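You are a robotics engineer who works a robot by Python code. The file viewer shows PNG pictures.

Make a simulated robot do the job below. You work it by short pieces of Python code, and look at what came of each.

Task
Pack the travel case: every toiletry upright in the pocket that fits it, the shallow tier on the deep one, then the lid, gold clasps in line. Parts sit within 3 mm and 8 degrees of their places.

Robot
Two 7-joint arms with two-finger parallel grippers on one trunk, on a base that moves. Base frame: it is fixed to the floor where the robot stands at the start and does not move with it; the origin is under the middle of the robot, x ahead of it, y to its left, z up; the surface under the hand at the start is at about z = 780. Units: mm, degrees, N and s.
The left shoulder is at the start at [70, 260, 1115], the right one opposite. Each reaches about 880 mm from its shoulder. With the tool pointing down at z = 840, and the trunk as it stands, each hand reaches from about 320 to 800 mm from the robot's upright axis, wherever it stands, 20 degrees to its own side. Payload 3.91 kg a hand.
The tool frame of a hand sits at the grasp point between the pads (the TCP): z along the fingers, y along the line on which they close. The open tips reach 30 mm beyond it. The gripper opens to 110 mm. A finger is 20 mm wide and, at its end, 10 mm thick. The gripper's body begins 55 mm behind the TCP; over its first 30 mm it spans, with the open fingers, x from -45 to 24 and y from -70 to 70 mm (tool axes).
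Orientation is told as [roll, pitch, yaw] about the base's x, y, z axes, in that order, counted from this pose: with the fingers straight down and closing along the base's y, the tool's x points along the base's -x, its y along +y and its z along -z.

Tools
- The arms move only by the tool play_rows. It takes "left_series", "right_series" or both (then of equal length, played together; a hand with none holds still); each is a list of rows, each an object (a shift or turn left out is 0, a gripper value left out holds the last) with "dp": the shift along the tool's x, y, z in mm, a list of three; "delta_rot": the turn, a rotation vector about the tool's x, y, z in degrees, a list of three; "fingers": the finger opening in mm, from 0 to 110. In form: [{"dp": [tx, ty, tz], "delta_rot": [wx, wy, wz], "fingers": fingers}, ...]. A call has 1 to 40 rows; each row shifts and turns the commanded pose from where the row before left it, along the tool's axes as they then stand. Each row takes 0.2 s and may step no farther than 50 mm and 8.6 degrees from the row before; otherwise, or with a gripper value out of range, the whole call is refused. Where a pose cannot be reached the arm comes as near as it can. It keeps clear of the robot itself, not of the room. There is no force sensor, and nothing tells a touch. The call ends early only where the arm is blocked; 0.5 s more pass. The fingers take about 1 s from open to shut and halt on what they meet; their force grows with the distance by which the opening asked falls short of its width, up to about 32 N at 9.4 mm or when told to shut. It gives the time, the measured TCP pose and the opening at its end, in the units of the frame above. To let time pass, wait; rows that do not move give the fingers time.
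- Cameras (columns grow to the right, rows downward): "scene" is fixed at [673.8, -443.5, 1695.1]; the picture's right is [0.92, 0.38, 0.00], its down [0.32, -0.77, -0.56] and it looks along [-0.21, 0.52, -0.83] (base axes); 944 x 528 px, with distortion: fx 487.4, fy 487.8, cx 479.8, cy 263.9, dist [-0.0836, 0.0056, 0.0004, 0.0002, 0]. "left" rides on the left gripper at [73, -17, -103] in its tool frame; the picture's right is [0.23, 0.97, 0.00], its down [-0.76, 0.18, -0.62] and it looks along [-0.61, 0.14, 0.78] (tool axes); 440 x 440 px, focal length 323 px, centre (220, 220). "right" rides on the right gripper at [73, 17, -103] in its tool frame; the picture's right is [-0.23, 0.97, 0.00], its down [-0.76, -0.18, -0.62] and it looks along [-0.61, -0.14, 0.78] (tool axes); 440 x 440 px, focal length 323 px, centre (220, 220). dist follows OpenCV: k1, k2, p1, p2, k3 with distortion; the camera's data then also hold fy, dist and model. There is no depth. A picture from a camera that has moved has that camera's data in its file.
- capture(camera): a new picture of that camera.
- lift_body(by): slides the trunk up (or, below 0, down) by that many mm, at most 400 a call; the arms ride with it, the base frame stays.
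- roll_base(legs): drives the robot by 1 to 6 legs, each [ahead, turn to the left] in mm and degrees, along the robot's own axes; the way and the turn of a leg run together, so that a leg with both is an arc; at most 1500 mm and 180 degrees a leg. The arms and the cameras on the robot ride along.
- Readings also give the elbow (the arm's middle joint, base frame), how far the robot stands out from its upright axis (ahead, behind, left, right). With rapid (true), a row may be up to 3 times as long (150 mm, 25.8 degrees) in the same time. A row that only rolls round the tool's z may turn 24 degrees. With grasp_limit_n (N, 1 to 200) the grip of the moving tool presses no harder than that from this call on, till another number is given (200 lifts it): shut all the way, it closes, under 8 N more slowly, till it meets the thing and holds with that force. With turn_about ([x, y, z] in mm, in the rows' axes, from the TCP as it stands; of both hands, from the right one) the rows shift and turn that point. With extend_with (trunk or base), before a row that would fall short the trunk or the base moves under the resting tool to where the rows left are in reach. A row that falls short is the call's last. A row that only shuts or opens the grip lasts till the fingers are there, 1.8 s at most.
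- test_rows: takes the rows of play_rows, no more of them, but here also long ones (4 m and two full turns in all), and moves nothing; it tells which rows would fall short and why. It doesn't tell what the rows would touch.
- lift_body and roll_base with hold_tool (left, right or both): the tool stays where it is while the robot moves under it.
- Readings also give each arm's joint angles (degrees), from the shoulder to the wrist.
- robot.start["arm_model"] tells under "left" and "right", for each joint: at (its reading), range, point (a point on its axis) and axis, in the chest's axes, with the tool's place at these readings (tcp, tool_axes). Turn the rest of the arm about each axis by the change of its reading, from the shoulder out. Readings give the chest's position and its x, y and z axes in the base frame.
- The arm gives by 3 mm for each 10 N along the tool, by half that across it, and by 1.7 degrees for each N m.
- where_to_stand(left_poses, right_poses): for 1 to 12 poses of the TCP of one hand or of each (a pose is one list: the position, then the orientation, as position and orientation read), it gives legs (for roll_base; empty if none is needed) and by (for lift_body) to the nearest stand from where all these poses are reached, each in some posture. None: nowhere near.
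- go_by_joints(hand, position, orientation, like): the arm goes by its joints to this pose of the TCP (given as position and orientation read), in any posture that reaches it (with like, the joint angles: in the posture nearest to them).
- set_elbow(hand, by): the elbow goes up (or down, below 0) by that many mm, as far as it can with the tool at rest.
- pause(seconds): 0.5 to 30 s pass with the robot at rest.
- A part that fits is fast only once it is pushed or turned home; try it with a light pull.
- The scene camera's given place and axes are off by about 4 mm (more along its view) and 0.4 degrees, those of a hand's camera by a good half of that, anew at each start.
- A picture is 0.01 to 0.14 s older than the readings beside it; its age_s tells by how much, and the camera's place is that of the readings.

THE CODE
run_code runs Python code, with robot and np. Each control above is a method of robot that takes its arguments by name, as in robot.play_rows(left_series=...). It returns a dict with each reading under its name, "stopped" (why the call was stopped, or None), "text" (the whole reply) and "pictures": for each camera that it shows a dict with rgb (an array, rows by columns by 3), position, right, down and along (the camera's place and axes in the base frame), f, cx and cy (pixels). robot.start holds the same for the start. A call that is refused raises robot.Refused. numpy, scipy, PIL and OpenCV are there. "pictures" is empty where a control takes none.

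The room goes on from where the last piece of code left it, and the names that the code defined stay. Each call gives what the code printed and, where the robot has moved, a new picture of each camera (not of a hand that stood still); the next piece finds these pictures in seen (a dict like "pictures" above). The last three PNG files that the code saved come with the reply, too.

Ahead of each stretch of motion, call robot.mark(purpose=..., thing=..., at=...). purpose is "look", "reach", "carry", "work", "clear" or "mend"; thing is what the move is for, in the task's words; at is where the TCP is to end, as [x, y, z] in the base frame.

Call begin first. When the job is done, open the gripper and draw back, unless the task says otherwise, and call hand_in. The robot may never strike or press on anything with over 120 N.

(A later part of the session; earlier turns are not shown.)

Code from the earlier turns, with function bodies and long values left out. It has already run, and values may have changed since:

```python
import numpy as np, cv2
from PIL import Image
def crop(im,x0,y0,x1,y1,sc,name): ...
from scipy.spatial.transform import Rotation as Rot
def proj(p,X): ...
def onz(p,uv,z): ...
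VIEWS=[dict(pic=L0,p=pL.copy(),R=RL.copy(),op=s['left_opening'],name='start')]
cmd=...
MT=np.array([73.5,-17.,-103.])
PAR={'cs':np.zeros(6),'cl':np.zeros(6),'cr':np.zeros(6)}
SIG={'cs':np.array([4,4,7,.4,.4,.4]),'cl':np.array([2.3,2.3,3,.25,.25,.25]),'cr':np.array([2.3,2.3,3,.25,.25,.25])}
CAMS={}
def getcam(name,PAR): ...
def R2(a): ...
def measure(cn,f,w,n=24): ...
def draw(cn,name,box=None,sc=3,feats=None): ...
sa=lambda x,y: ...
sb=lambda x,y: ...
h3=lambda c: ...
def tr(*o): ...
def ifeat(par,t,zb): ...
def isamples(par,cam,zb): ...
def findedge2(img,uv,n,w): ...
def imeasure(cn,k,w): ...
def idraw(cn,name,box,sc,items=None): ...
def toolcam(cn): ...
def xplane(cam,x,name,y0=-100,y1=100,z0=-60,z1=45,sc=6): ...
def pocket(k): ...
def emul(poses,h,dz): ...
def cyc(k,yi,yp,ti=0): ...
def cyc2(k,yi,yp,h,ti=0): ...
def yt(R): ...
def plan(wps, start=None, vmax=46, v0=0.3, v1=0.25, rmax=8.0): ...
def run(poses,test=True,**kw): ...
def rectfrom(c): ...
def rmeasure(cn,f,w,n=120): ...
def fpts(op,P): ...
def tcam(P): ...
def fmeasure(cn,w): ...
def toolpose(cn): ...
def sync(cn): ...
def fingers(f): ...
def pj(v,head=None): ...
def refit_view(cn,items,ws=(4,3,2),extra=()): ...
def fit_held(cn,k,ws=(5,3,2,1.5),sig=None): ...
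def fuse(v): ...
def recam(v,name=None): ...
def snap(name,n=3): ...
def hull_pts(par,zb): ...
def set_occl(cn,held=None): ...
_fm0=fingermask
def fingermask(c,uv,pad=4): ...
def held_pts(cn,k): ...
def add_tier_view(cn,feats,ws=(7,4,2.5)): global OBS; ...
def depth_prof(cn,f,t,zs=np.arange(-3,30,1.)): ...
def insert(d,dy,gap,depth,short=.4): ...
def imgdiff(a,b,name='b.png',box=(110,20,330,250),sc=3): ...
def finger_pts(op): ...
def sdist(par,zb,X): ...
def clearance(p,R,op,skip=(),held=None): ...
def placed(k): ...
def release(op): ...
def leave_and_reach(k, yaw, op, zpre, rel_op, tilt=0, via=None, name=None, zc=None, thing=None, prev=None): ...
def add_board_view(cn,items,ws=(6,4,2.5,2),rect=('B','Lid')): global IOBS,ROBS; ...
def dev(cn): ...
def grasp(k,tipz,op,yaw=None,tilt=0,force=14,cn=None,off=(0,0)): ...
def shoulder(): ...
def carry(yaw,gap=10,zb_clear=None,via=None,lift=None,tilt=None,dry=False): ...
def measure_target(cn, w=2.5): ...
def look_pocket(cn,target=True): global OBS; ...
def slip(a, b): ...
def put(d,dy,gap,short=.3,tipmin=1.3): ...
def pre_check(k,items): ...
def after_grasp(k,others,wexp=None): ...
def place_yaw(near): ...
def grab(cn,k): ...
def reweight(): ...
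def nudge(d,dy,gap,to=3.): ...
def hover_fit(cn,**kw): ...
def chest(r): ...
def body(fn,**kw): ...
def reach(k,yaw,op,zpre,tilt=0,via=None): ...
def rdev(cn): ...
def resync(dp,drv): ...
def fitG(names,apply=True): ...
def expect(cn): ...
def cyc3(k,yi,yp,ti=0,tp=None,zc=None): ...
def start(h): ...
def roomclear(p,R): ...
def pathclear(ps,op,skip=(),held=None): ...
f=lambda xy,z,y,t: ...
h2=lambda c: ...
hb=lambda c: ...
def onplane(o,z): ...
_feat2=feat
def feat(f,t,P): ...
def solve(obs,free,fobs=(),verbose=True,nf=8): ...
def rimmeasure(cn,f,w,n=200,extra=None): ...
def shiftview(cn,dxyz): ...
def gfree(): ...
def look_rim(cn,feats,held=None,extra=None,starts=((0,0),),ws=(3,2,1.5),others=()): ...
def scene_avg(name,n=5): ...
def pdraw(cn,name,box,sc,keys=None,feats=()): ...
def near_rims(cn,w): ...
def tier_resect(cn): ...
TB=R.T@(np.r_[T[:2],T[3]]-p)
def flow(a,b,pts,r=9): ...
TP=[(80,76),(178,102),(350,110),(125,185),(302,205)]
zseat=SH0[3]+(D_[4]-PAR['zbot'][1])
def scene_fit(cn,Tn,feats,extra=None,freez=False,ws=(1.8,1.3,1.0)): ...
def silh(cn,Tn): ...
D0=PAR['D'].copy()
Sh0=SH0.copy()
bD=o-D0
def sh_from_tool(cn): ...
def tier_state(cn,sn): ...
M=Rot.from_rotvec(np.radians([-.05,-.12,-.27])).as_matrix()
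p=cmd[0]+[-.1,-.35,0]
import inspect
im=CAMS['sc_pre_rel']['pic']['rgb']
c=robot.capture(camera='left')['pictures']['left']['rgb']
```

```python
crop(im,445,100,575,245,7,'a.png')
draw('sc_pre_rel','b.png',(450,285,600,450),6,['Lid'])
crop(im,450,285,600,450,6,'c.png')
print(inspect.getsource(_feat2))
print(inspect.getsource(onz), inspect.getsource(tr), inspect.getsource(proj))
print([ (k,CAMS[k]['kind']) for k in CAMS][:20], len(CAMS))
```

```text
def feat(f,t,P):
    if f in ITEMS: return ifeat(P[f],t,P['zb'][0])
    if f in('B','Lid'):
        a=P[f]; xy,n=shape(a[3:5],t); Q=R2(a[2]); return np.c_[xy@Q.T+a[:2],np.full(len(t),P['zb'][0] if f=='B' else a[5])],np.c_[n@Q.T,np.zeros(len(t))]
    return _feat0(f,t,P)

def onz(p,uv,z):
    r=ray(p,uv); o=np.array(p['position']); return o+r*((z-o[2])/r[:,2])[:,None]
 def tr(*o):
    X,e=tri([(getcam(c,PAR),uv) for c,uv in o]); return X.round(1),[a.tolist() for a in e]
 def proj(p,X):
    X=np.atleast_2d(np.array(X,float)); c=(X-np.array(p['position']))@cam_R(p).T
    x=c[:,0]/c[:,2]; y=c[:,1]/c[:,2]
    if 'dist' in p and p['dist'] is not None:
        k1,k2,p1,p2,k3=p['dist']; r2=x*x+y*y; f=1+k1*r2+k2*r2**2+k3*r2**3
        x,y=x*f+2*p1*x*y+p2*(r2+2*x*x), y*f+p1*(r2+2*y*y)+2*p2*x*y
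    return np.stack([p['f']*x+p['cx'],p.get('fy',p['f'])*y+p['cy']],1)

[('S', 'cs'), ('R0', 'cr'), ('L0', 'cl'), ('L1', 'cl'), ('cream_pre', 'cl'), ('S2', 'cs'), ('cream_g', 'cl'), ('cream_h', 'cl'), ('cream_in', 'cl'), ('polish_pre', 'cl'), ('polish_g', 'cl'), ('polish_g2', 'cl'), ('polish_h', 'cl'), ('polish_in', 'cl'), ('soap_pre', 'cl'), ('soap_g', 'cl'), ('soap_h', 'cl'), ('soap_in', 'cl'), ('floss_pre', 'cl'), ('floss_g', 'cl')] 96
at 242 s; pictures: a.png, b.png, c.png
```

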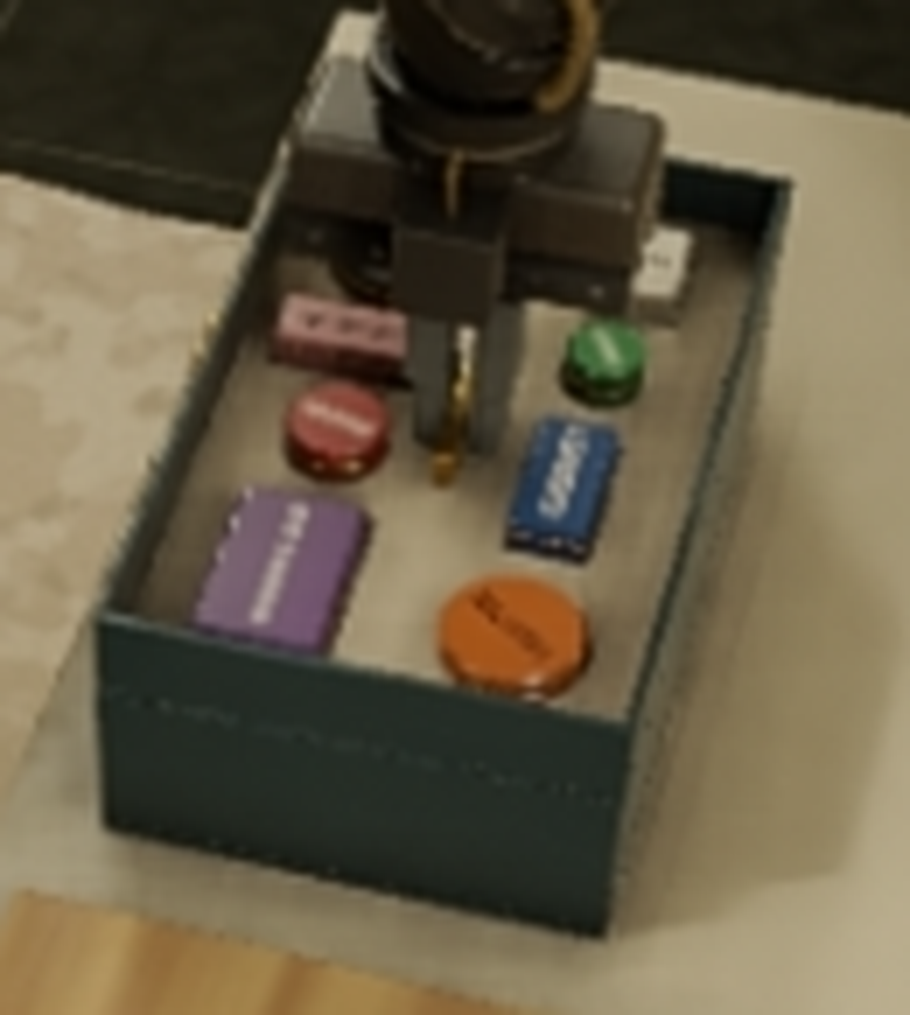

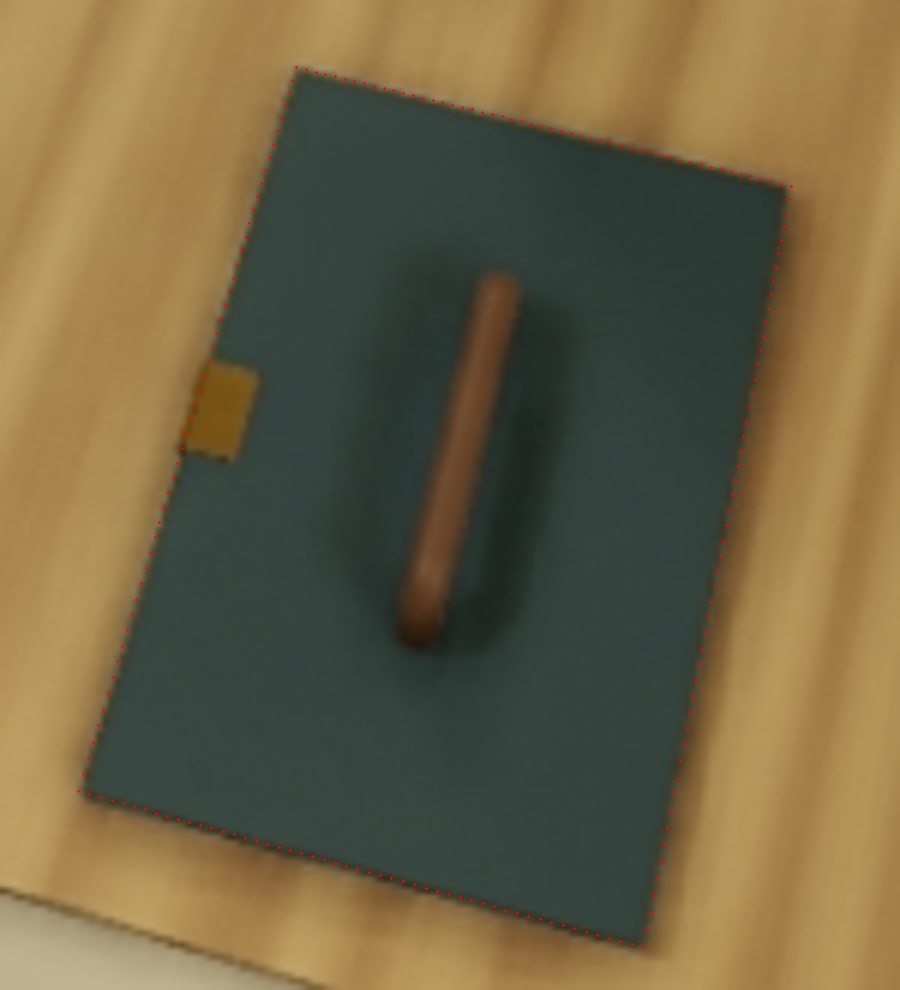

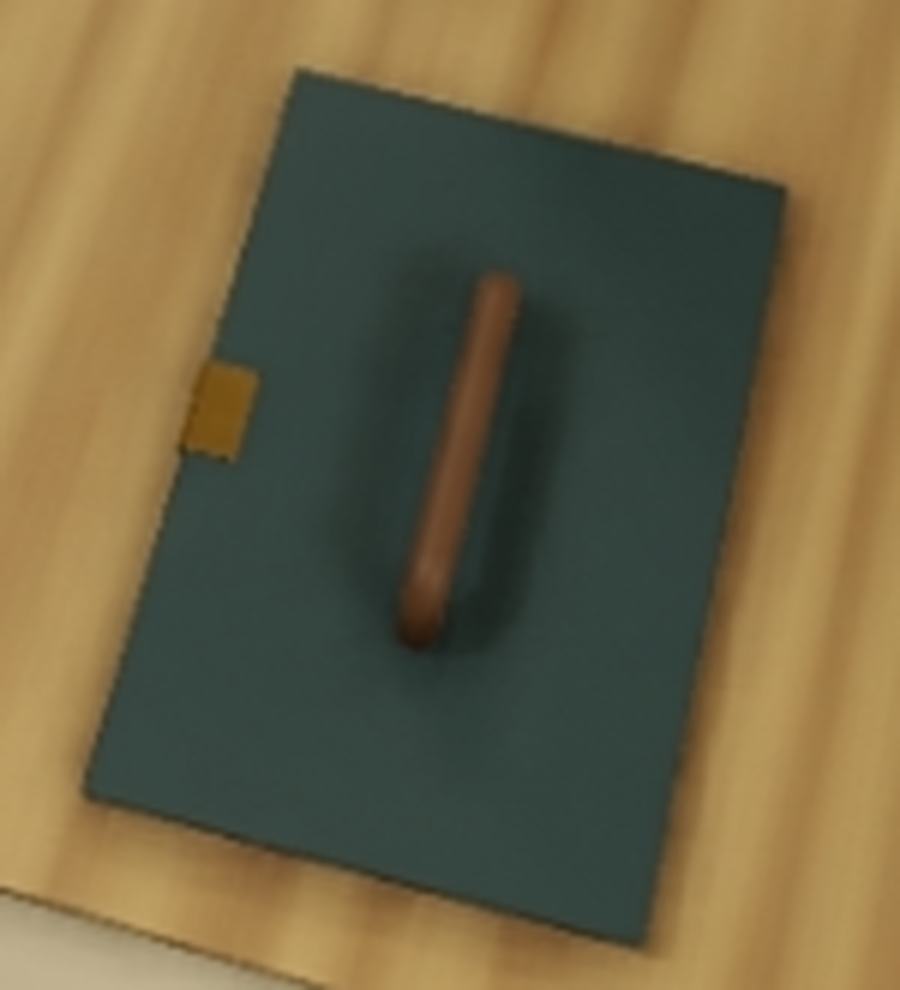

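```python
L=PAR['Lid']; Q=R2(L[2])
HP=np.array([[*(L[:2]+Q@[0,y]),z] for y,z in [(-60,800),(-50,835),(0,835),(50,835),(60,800)]])
good=[]
for cn in CAMS:
    if CAMS[cn]['kind']=='cs': continue
    cam=getcam(cn,PAR); d=(HP-cam['position'])@cam['along']
    if (d<20).any(): continue
    uv=proj(cam,HP); ok=(uv[:,0]>0)&(uv[:,0]<440)&(uv[:,1]>0)&(uv[:,1]<260)
    if ok.sum()>=2: good.append(cn); print(cn,cam['position'].round(),ok.sum(),uv.round().tolist())
tiles=[]
for cn in good[:6]:
    cam=getcam(cn,PAR); o=np.array(Image.fromarray(cam['rgb'][:300]).resize((880,600),Image.BICUBIC))
    for u in proj(cam,HP): cv2.circle(o,(int((u[0]+.5)*2),int((u[1]+.5)*2)),2,(255,0,0),-1)
    cv2.putText(o,cn,(10,590),0,1,(255,255,0),2); tiles.append(o)
while len(tiles)%2: tiles.append(tiles[0]*0)
Image.fromarray(np.vstack([np.hstack(tiles[i:i+2]) for i in range(0,len(tiles),2)])).save('a.png')
```

```text
R0 [ 305.  -81. 1151.] 5 [[232.0, 244.0], [240.0, 259.0], [275.0, 250.0], [312.0, 241.0], [314.0, 223.0]]
at 242 s; pictures: a.png
```

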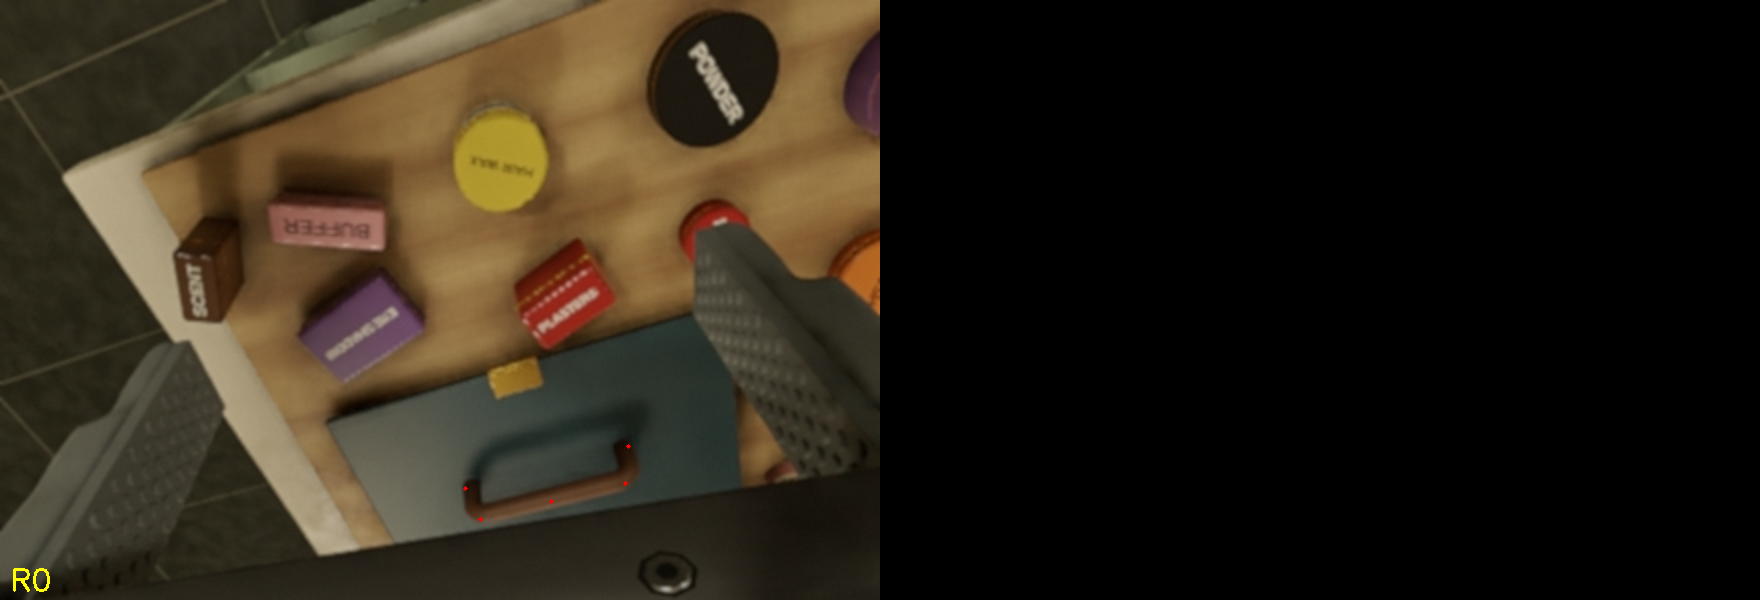

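```python
cam=getcam('R0',PAR); x0,y0,sc=215,195,9
o=np.array(Image.fromarray(cam['rgb'][y0:y0+80,x0:x0+120]).resize((120*sc,80*sc),Image.BICUBIC)); o=(255*(o/255.)**.65).astype(np.uint8)
for z,col in [(820,(0,255,255)),(825,(0,255,0)),(830,(255,255,0)),(835,(255,0,0)),(840,(255,0,255))]:
    X=np.array([[*(L[:2]+Q@[0,y]),z] for y in np.arange(-60,61,10)])
    for u in (proj(cam,X)-[x0,y0]+.5)*sc-.5: cv2.circle(o,(int(u[0]),int(u[1])),2,col,-1)
for y in(-56,56):
    X=np.array([[*(L[:2]+Q@[0,y]),z] for z in np.arange(799,830,5)])
    for u in (proj(cam,X)-[x0,y0]+.5)*sc-.5: cv2.circle(o,(int(u[0]),int(u[1])),2,(255,255,255),-1)
Image.fromarray(o).save('a.png')
cam=getcam('sc_pre_rel',PAR); x0,y0,sc=500,320,11
o=np.array(Image.fromarray(cam['rgb'][y0:y0+85,x0:x0+55]).resize((55*sc,85*sc),Image.BICUBIC)); o=(255*(o/255.)**.65).astype(np.uint8)
X=np.array([[*(L[:2]+Q@[0,y]),830] for y in np.arange(-50,51,10)]+[[*(L[:2]+Q@[0,y]),z] for y in(-56,56) for z in np.arange(799,825,5)])
for u in (proj(cam,X)-[x0,y0]+.5)*sc-.5: cv2.circle(o,(int(u[0]),int(u[1])),2,(0,255,0),-1)
Image.fromarray(o).save('b.png')
```

```text
at 242 s; pictures: a.png, b.png
```

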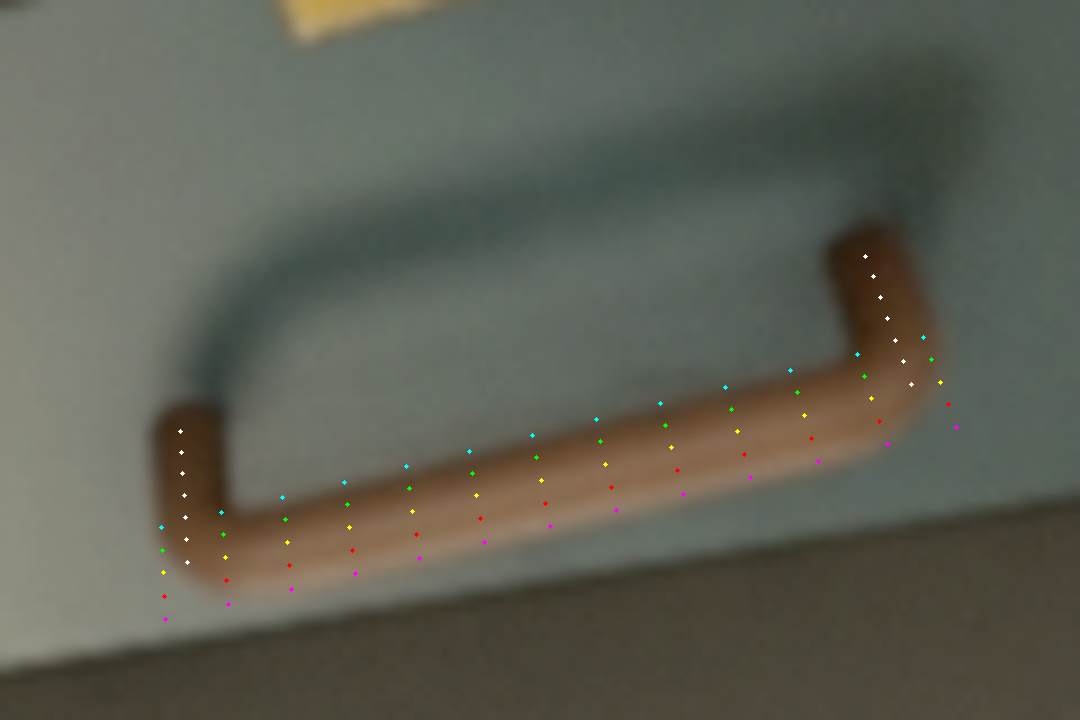

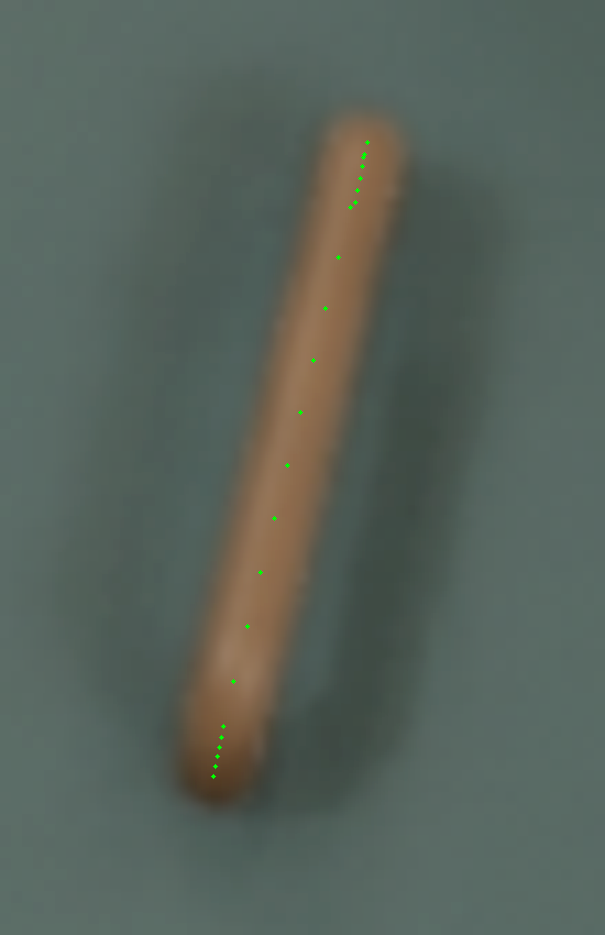

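```python
snap('tier_prepress')
p0=cmd[0].copy()
robot.mark(purpose='work',thing='shallow tier',at=(p0-[0,0,2.5]).tolist())
r=run([(p0-[0,0,2.5],cmd[1],None)],test=False)
snap('tier_press'); scene_avg('sc_press',6)
print('slip',flow('tier_prepress','tier_press',TP))
print([ (v['p'],(v['pic']['position']-v['R']@MT).round(1)) for v in VIEWS[-2:]])
a=CAMS['sc_pre_rel']['pic']['rgb']; b=CAMS['sc_press']['pic']['rgb']
crop(np.hstack([a[100:245,445:575],b[100:245,445:575]]),0,0,260,145,6,'a.png')
```

```text
1 rows; stopped None pos [424.1 362.3 896.7] err [1.7 2.4 3.3] [-0.19  0.02 -0.04] open 7.6 q [78, 111, -130, 125, -42, -23, 46]
slip [(-0.05, 0.07, 1.0), (0.09, 0.04, 1.0), (-0.03, -0.03, 1.0), (-0.04, 0.07, 1.0), (-0.02, -0.06, 1.0)]
[(array([424.2, 362.3, 896.7]), array([423.5, 362.9, 897.2])), (array([424.1, 362.3, 896.7]), array([423.1, 363.4, 897.4]))]
at 243 s; pictures: scene, a.png
```

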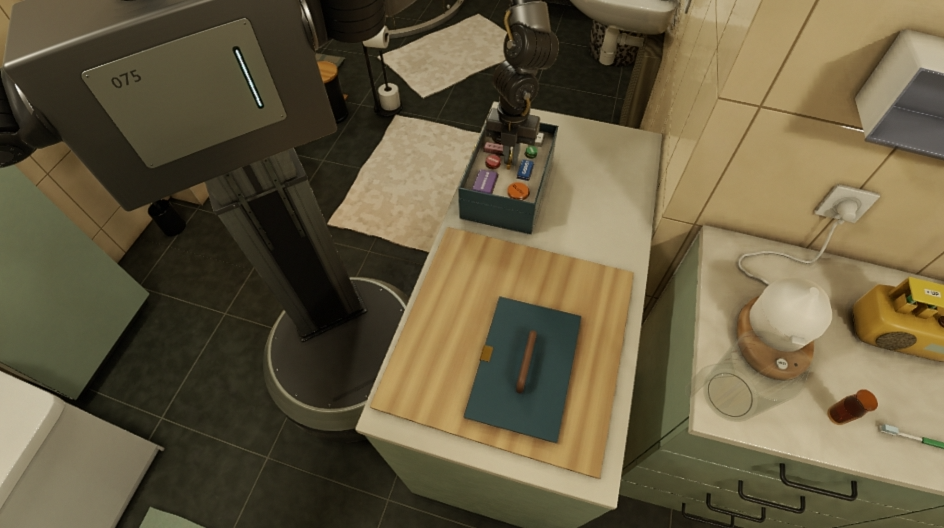

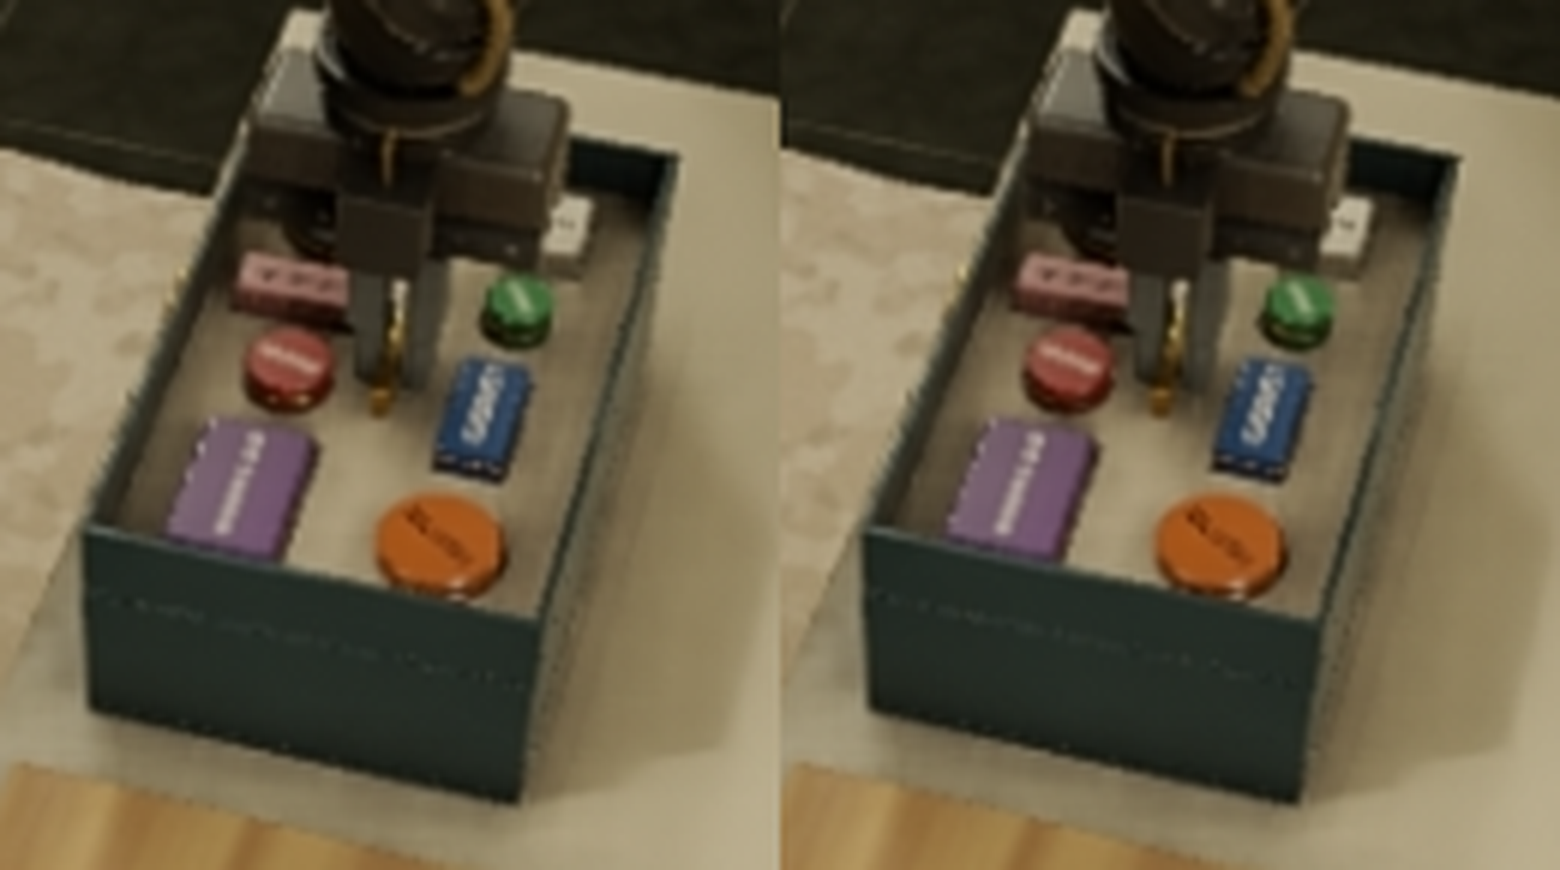

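```python
p1=np.array([423.2,361.0,896.6]); R1=cmd[1].copy(); y1,t1=yt(R1)
top=np.array([423.2,361.0,950.])
robot.mark(purpose='clear',thing='shallow tier',at=top.tolist())
poses=[(p1,R1,15.5),(p1,R1,None),(p1,R1,None)]+plan([(top,y1,t1,0)],start=[p1,R1],vmax=25,v0=.25)
r=run(poses)
snap('tier_rel'); scene_avg('sc_rel',6)
b=CAMS['sc_rel']['pic']['rgb']; crop(b,445,100,575,245,7,'a.png')
Image.fromarray(CAMS['tier_rel']['pic']['rgb']).resize((880,880),Image.LANCZOS).save('b.png')
```

```text
8 rows; stopped None pos [424.7 363.2 950.5] err [1.5 2.2 0.5] [-0.07 -0.11  0.06] open 15.6 q [75, 117, -116, 131, -54, -19, 51]
at 245 s; pictures: scene, left, a.png, b.png
```

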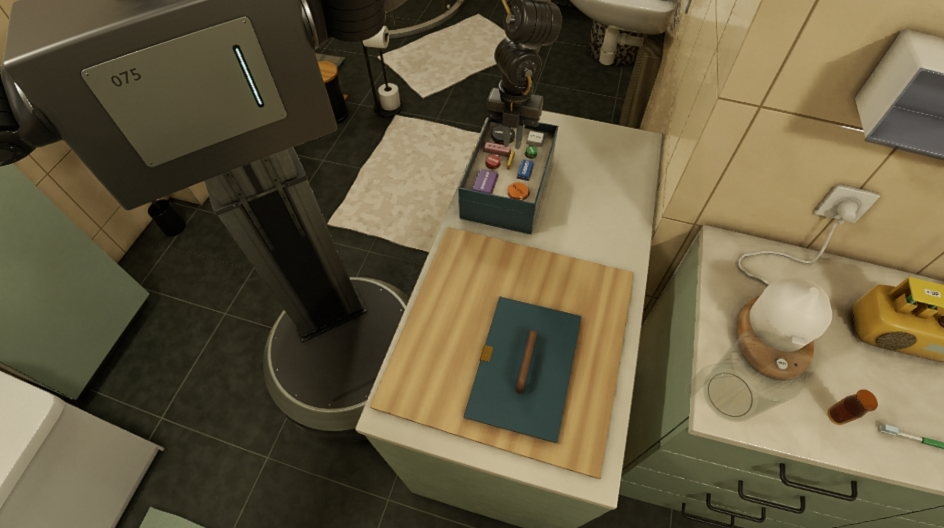

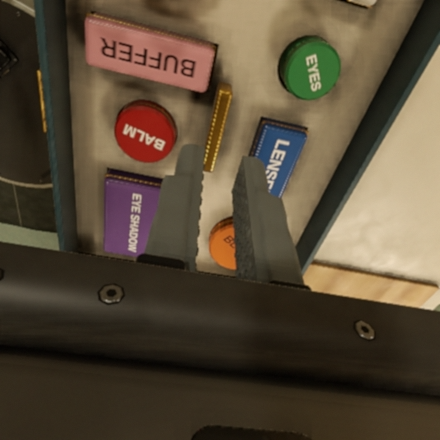

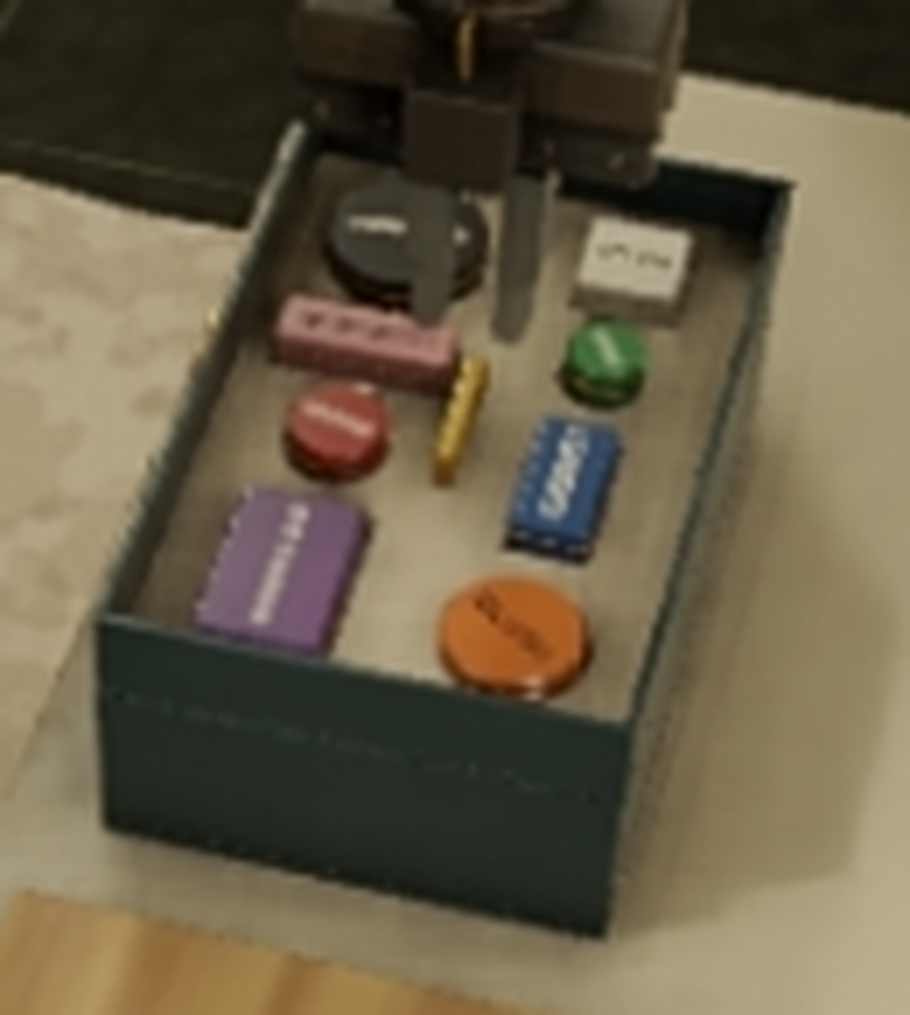

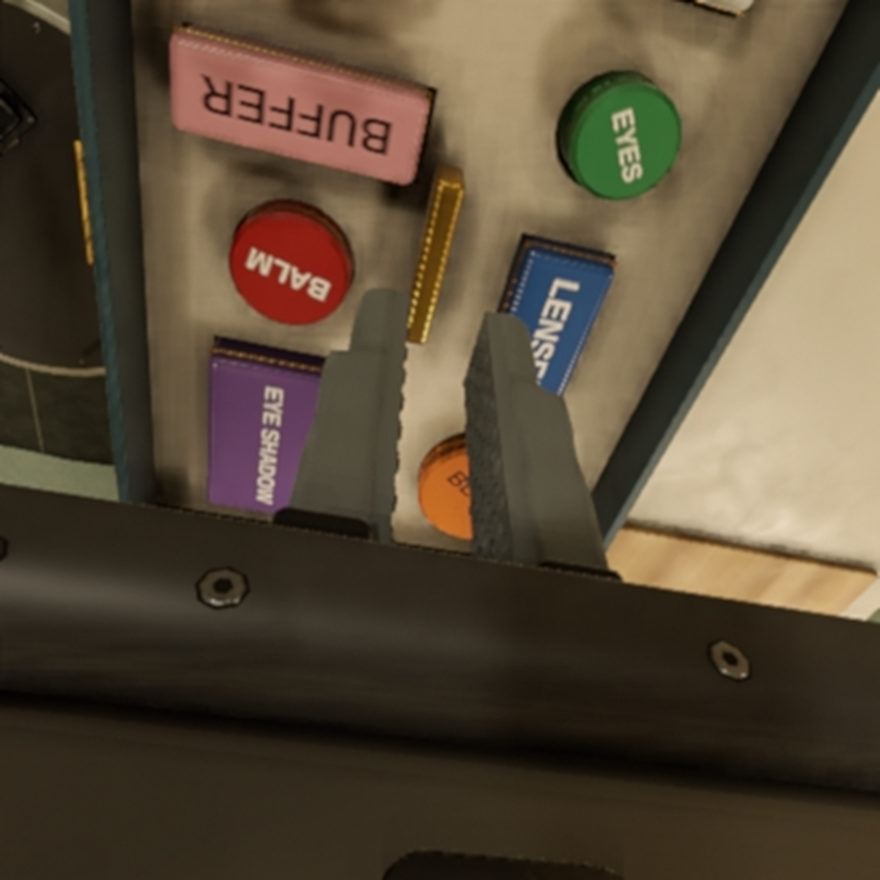

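```python
SH1=np.r_[D0[:3],zseat,zseat+Sh0[4]-Sh0[3]]
PAR['Sh']=SH1.copy()
draw('sc_rel','a.png',(445,110,575,245),7,['Sh_o','Sh_b','D_b'])
SIG['vtier_rel']=np.array([.9,.9,.9,.1,.1,.1])
draw('tier_rel','b.png',(0,0,440,300),3,['Sh_o','Sh_i','Sh:ins'])
PAR['Sh']=Sh0.copy()
print(SH1, toolpose('tier_rel')[0], dev('tier_rel'))
print(TB, bD)
```

```text
[422.58322931 361.33201158   6.00845716 862.99654608 887.65482615] [423.92346712 361.61397678 950.08091735] [0.72346712 0.61397678 0.08091735]
[-0.56269713 -0.04287769 33.32351245] [ 7.22767618e-01 -6.03082512e-01 -2.89033040e-02  0.00000000e+00
 -4.35173639e-04]
at 245 s; pictures: a.png, b.png
```

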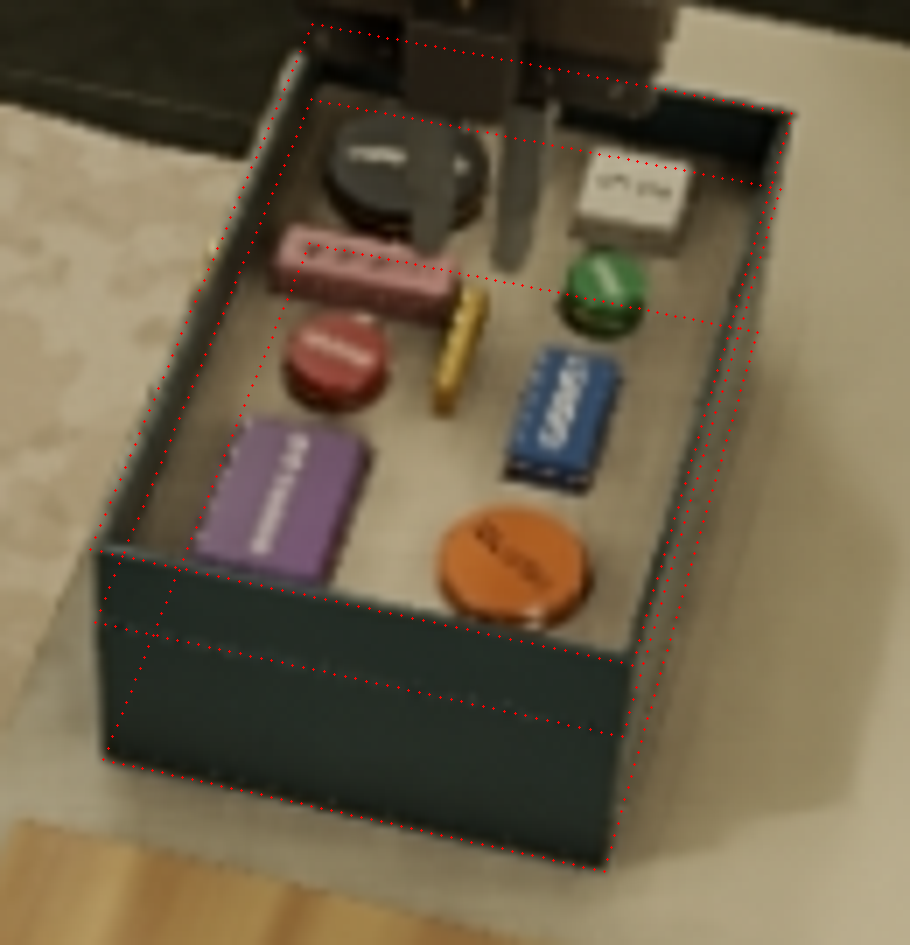

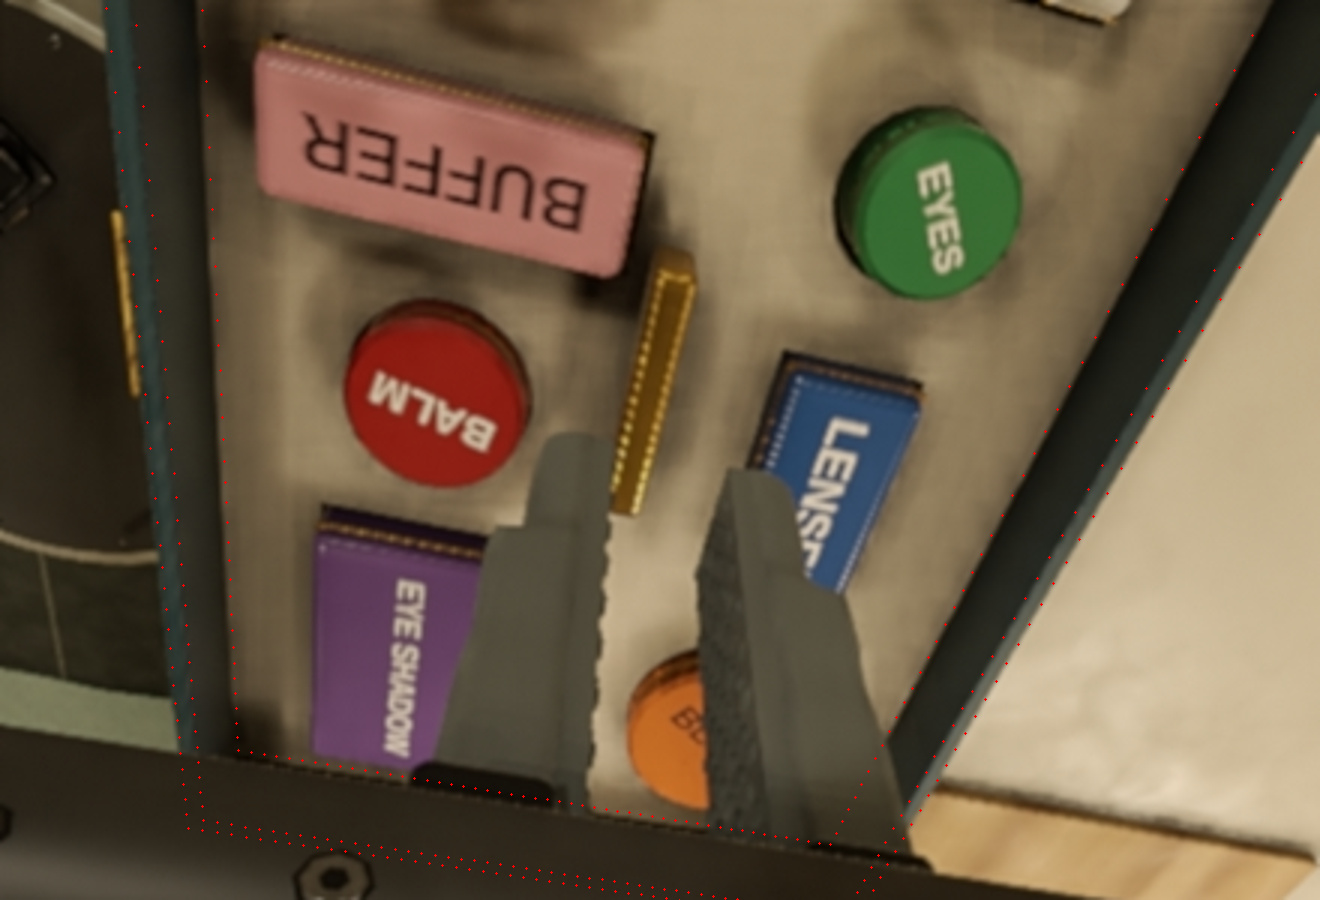

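```python
L=PAR['Lid'].copy(); yawL=L[2]-90
pre=np.array([L[0],L[1],882.])
robot.mark(purpose='reach',thing='lid',at=[L[0],L[1],839.])
poses=plan([((L[0]-25,L[1]+55,945),yawL,0,110,44),(pre,yawL,0,0)],v1=.2)
print([p[0].round().tolist() for p in poses])
r=run(poses)
snap('lid_pre'); scene_avg('sc_lidpre',4)
draw('lid_pre','a.png',(0,0,440,300),3,['Lid','B'])
```

```text
[[428.0, 349.0, 950.0], [440.0, 323.0, 950.0], [458.0, 284.0, 949.0], [475.0, 244.0, 948.0], [493.0, 205.0, 948.0], [510.0, 165.0, 947.0], [528.0, 126.0, 947.0], [546.0, 86.0, 946.0], [563.0, 47.0, 944.0], [581.0, 8.0, 936.0], [597.0, -29.0, 921.0], [609.0, -56.0, 903.0], [616.0, -70.0, 888.0], [618.0, -76.0, 882.0]]
14 rows; stopped None pos [617.6 -74.7 880.6] err [-0.6  1.  -1.4] [ 0.1   0.01 -0.17] open 43.5 q [76, 38, -105, 84, -66, -8, 90]
at 248 s; pictures: scene, left, a.png
```

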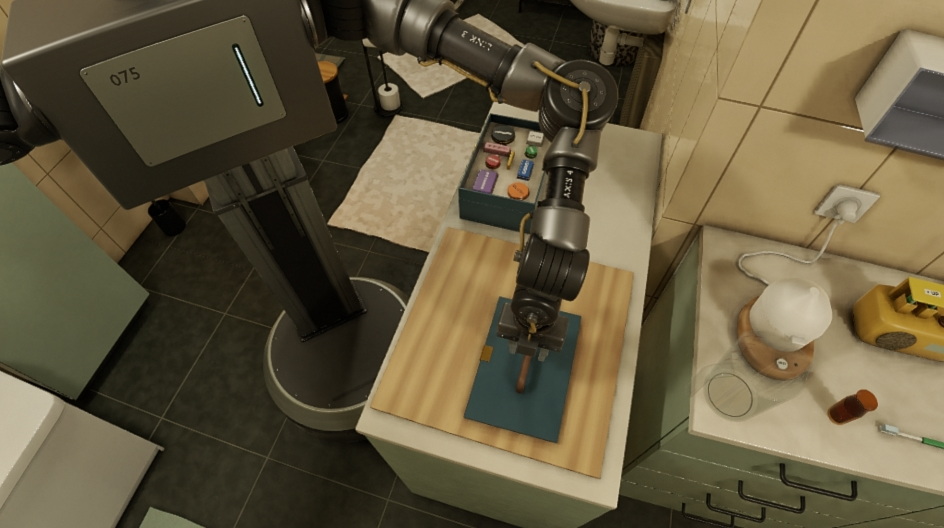

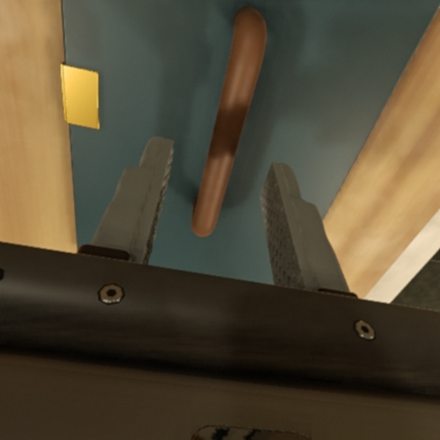

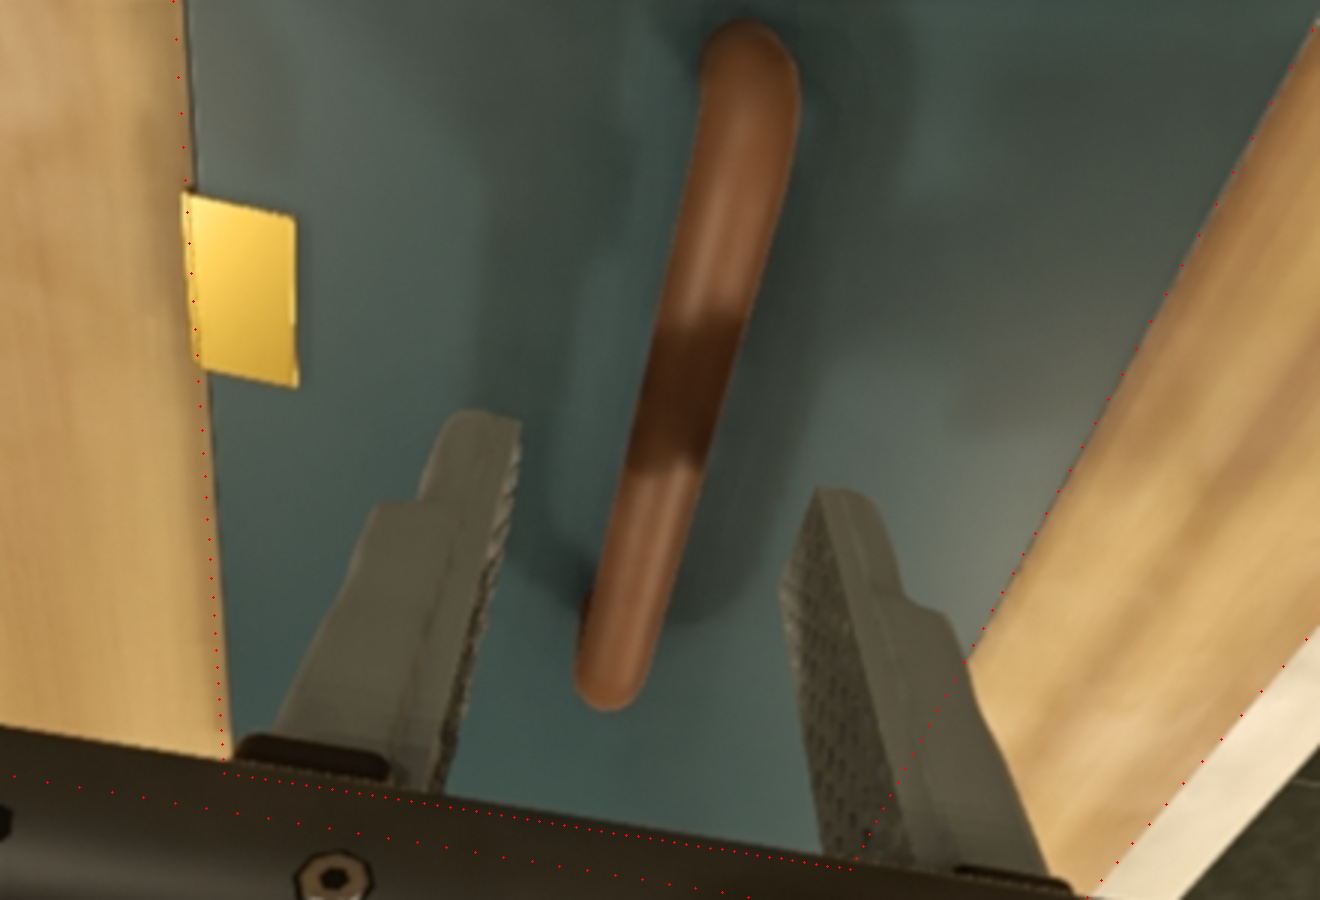

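```python
from scipy.optimize import least_squares
cam=getcam('lid_pre',PAR)
def toL(X,L=L): 
    X=np.atleast_2d(X); return np.c_[(X[:,:2]-L[:2])@R2(L[2]),X[:,2]]
k=lambda u:(np.array(u,float)+.5)/3-.5
print('clasp',toL(onz(cam,k([[183,191],[298,216],[299,388],[194,361]]),800.)).round(1))
print('left edge',toL(onz(cam,k([[186,5],[196,180],[209,390],[232,750]]),799.)).round(1))
print('right edge',toL(onz(cam,k([[1315,22],[1100,420],[970,665]]),799.)).round(1))
print('bar',toL(onz(cam,k([[735,170],[700,320],[667,465],[614,675]]),830.)).round(1))
cs=getcam('sc_rel',PAR); k2=lambda u:(np.array(u,float)+.5)/6-.5+[450,285]
print('scene clasp',toL(onz(cs,k2([[208,359],[260,372],[236,463],[180,450]]),800.)).round(1))
print('scene corners',toL(onz(cs,k2([[296,68],[788,187],[645,945],[84,793]]),799.)).round(1))
crop(cam['rgb'],45,50,115,140,10,'a.png')
```

```text
clasp [[-88.1  14.3 800. ]
 [-68.7  14.7 800. ]
 [-68.5 -17.7 800. ]
 [-88.2 -16.7 800. ]]
left edge [[ -86.1   42.2  799. ]
 [ -86.2   16.3  799. ]
 [ -86.1  -22.7  799. ]
 [ -85.6 -123.5  799. ]]
right edge [[ 87.9  80.5 799. ]
 [ 88.6  11.4 799. ]
 [ 89.9 -53.5 799. ]]
bar [[ 6.00e-01  4.48e+01  8.30e+02]
 [ 1.10e+00  2.29e+01  8.30e+02]
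 [ 1.90e+00 -2.60e+00  8.30e+02]
 [ 2.30e+00 -5.08e+01  8.30e+02]]
scene clasp [[-88.   16.4 800. ]
 [-70.2  16.5 800. ]
 [-69.5 -16.5 800. ]
 [-88.2 -17.1 800. ]]
scene corners [[ -87.9  132.   799. ]
 [  87.   131.8  799. ]
 [  88.3 -131.6  799. ]
 [ -86.1 -132.6  799. ]]
at 248 s; pictures: a.png
```

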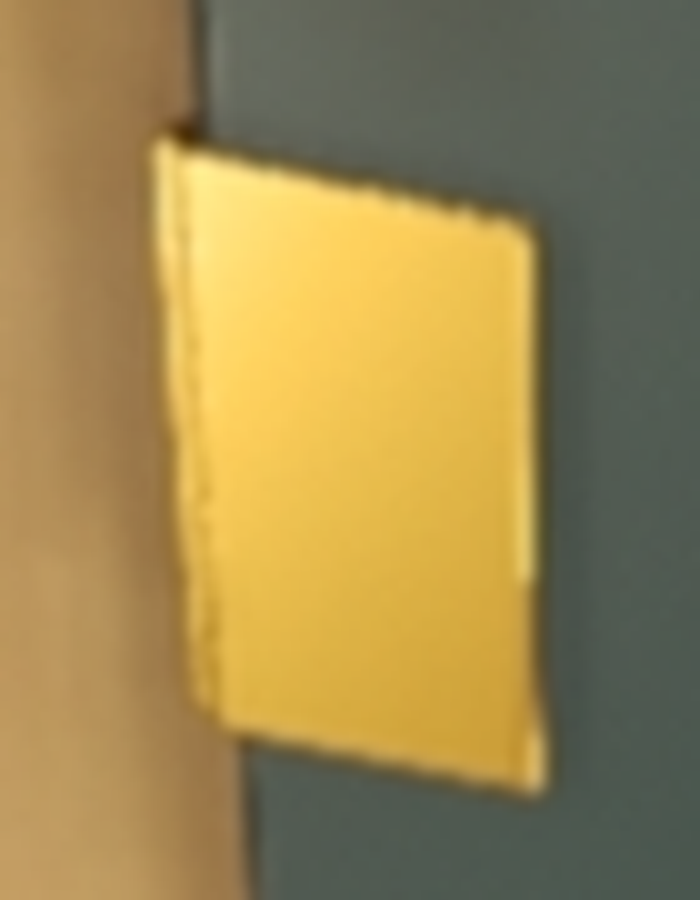

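```python
LG=dict(W=175.35,c=32.,hc=1.0,w=17.7,hz=31.,rr=7.)
def lid_pts(g,camL):
    # edge points in the lid frame (z=0: plate top); camL: camera place in the lid frame -> points, tangents, tags
    P=[];T=[];G=[]
    def add(a,b,n,tag):
        a=np.array(a,float);b=np.array(b,float)
        for s in np.linspace(0,1,n): P.append(a+(b-a)*s); T.append((b-a)/np.linalg.norm(b-a)); G.append(tag)
    h=g['W']/2
    add((-h,-125,0),(-h,-22,0),26,'l'); add((-h,22,0),(-h,125,0),26,'l'); add((h,-125,0),(h,125,0),60,'r')
    add((-h+3,g['c']/2,g['hc']),(-h+g['w']-3,g['c']/2,g['hc']),10,'c+'); add((-h+3,-g['c']/2,g['hc']),(-h+g['w']-3,-g['c']/2,g['hc']),10,'c-')
    add((-h+g['w'],-12,g['hc']),(-h+g['w'],12,g['hc']),10,'cx')
    v=np.array([camL[0],camL[2]-g['hz']]); d=np.linalg.norm(v); a0=np.arctan2(v[1],v[0]); da=np.arccos(g['rr']/d)
    for s in(-1,1):
        x,z=g['rr']*np.cos(a0+s*da),g['hz']+g['rr']*np.sin(a0+s*da); add((x,-40,z),(x,40,z),30,'b')
    return np.array(P),np.array(T),np.array(G)
def lpose(x): return np.array(x[:3]),Rot.from_euler('xyz',x[3:6],degrees=True).as_matrix()
def lid_uv(cam,x,g):
    p,R=lpose(x); P,T,G=lid_pts(g,R.T@(cam['position']-p)); X=P@R.T+p; uv=proj(cam,X); tg=proj(cam,X+T@R.T*.3)-uv
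    n=np.c_[tg[:,1],-tg[:,0]]; n/=np.linalg.norm(n,axis=1,keepdims=True); return uv,n,G,((X-cam['position'])@cam['along'])>25
def lid_obs(cn,x,g,w,skip=None):
    c=CAMS[cn]; cam=getcam(cn,PAR); uv,n,G,ok=lid_uv(cam,x,g)
    ok&=(uv[:,0]>w)&(uv[:,0]<439-w)&(uv[:,1]>w)&(uv[:,1]<439-w); ok&=_fm0(c,np.clip(uv,-5,445),4)
    if skip: ok&=~skip(uv,G)
    d=np.full(len(uv),np.nan); d[ok]=findedge2(c['img'],uv[ok],n[ok],w); ok&=~np.isnan(d)
    return ok,uv+n*np.nan_to_num(d)[:,None],n,G
def lid_fit(cn,x0,g,sig=(5,5,2,.15,.15,2),ws=(7,3,1.8),skip=None,file=None):
    cam=getcam(cn,PAR); x=np.array(x0,float)
    for w in ws:
        ok,m,n,G=lid_obs(cn,x,g,w,skip)
        f=lambda x:np.r_[((lid_uv(cam,x,g)[0]-m)*n).sum(1)[ok]/.6,(x-x0)/np.array(sig)]
        s=least_squares(f,x,loss='soft_l1',f_scale=1); x=s.x
    r=((lid_uv(cam,x,g)[0]-m)*n).sum(1)
    print(cn,'lid',x.round(2),'sd',np.sqrt(np.diag(np.linalg.inv(s.jac.T@s.jac))).round(2),{t:(int((ok&(G==t)).sum()),round(float(np.median(r[ok&(G==t)])),2),round(float(np.median(abs(r[ok&(G==t)]))),2)) for t in dict.fromkeys(G) if (ok&(G==t)).any()})
    if file:
        o=np.array(Image.fromarray(cam['rgb'][:300]).resize((1320,900),Image.BICUBIC))
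        for u in (lid_uv(cam,x,g)[0][ok]+.5)*3-.5: cv2.circle(o,(int(round(u[0])),int(round(u[1]))),1,(255,0,0),-1)
        Image.fromarray(o).save(file)
    return x
xl=lid_fit('lid_pre',np.array([L[0]+1.4,L[1]-1.2,799,0,0,L[2]+.4]),LG,file='a.png')
tp,tR=toolpose('lid_pre'); print('tool',tp,yt(tR),'cmd',cmd[0],yt(cmd[1]),'lid-tool',xl[:3]-tp)
```

```text
lid_pre lid [ 6.1952e+02 -7.6720e+01  7.9907e+02 -2.6000e-01  3.8000e-01  6.6500e+00] sd [0.05 0.16 0.14 0.2  0.07 0.08] {np.str_('l'): (14, 0.17, 0.17), np.str_('r'): (26, 0.1, 0.32), np.str_('c+'): (10, 0.2, 0.2), np.str_('c-'): (10, -0.27, 0.27), np.str_('cx'): (10, -0.73, 0.73), np.str_('b'): (60, 0.19, 0.39)}
tool [617.72156597 -75.60765517 881.30059109] (np.float64(-83.86240088008961), np.float64(-0.08487651752480108)) cmd [618.17940908 -75.74497164 882.        ] (np.float64(-83.73241611981518), np.float64(-0.0)) lid-tool [  1.79520771  -1.1084577  -82.22709085]
at 248 s; pictures: a.png
```

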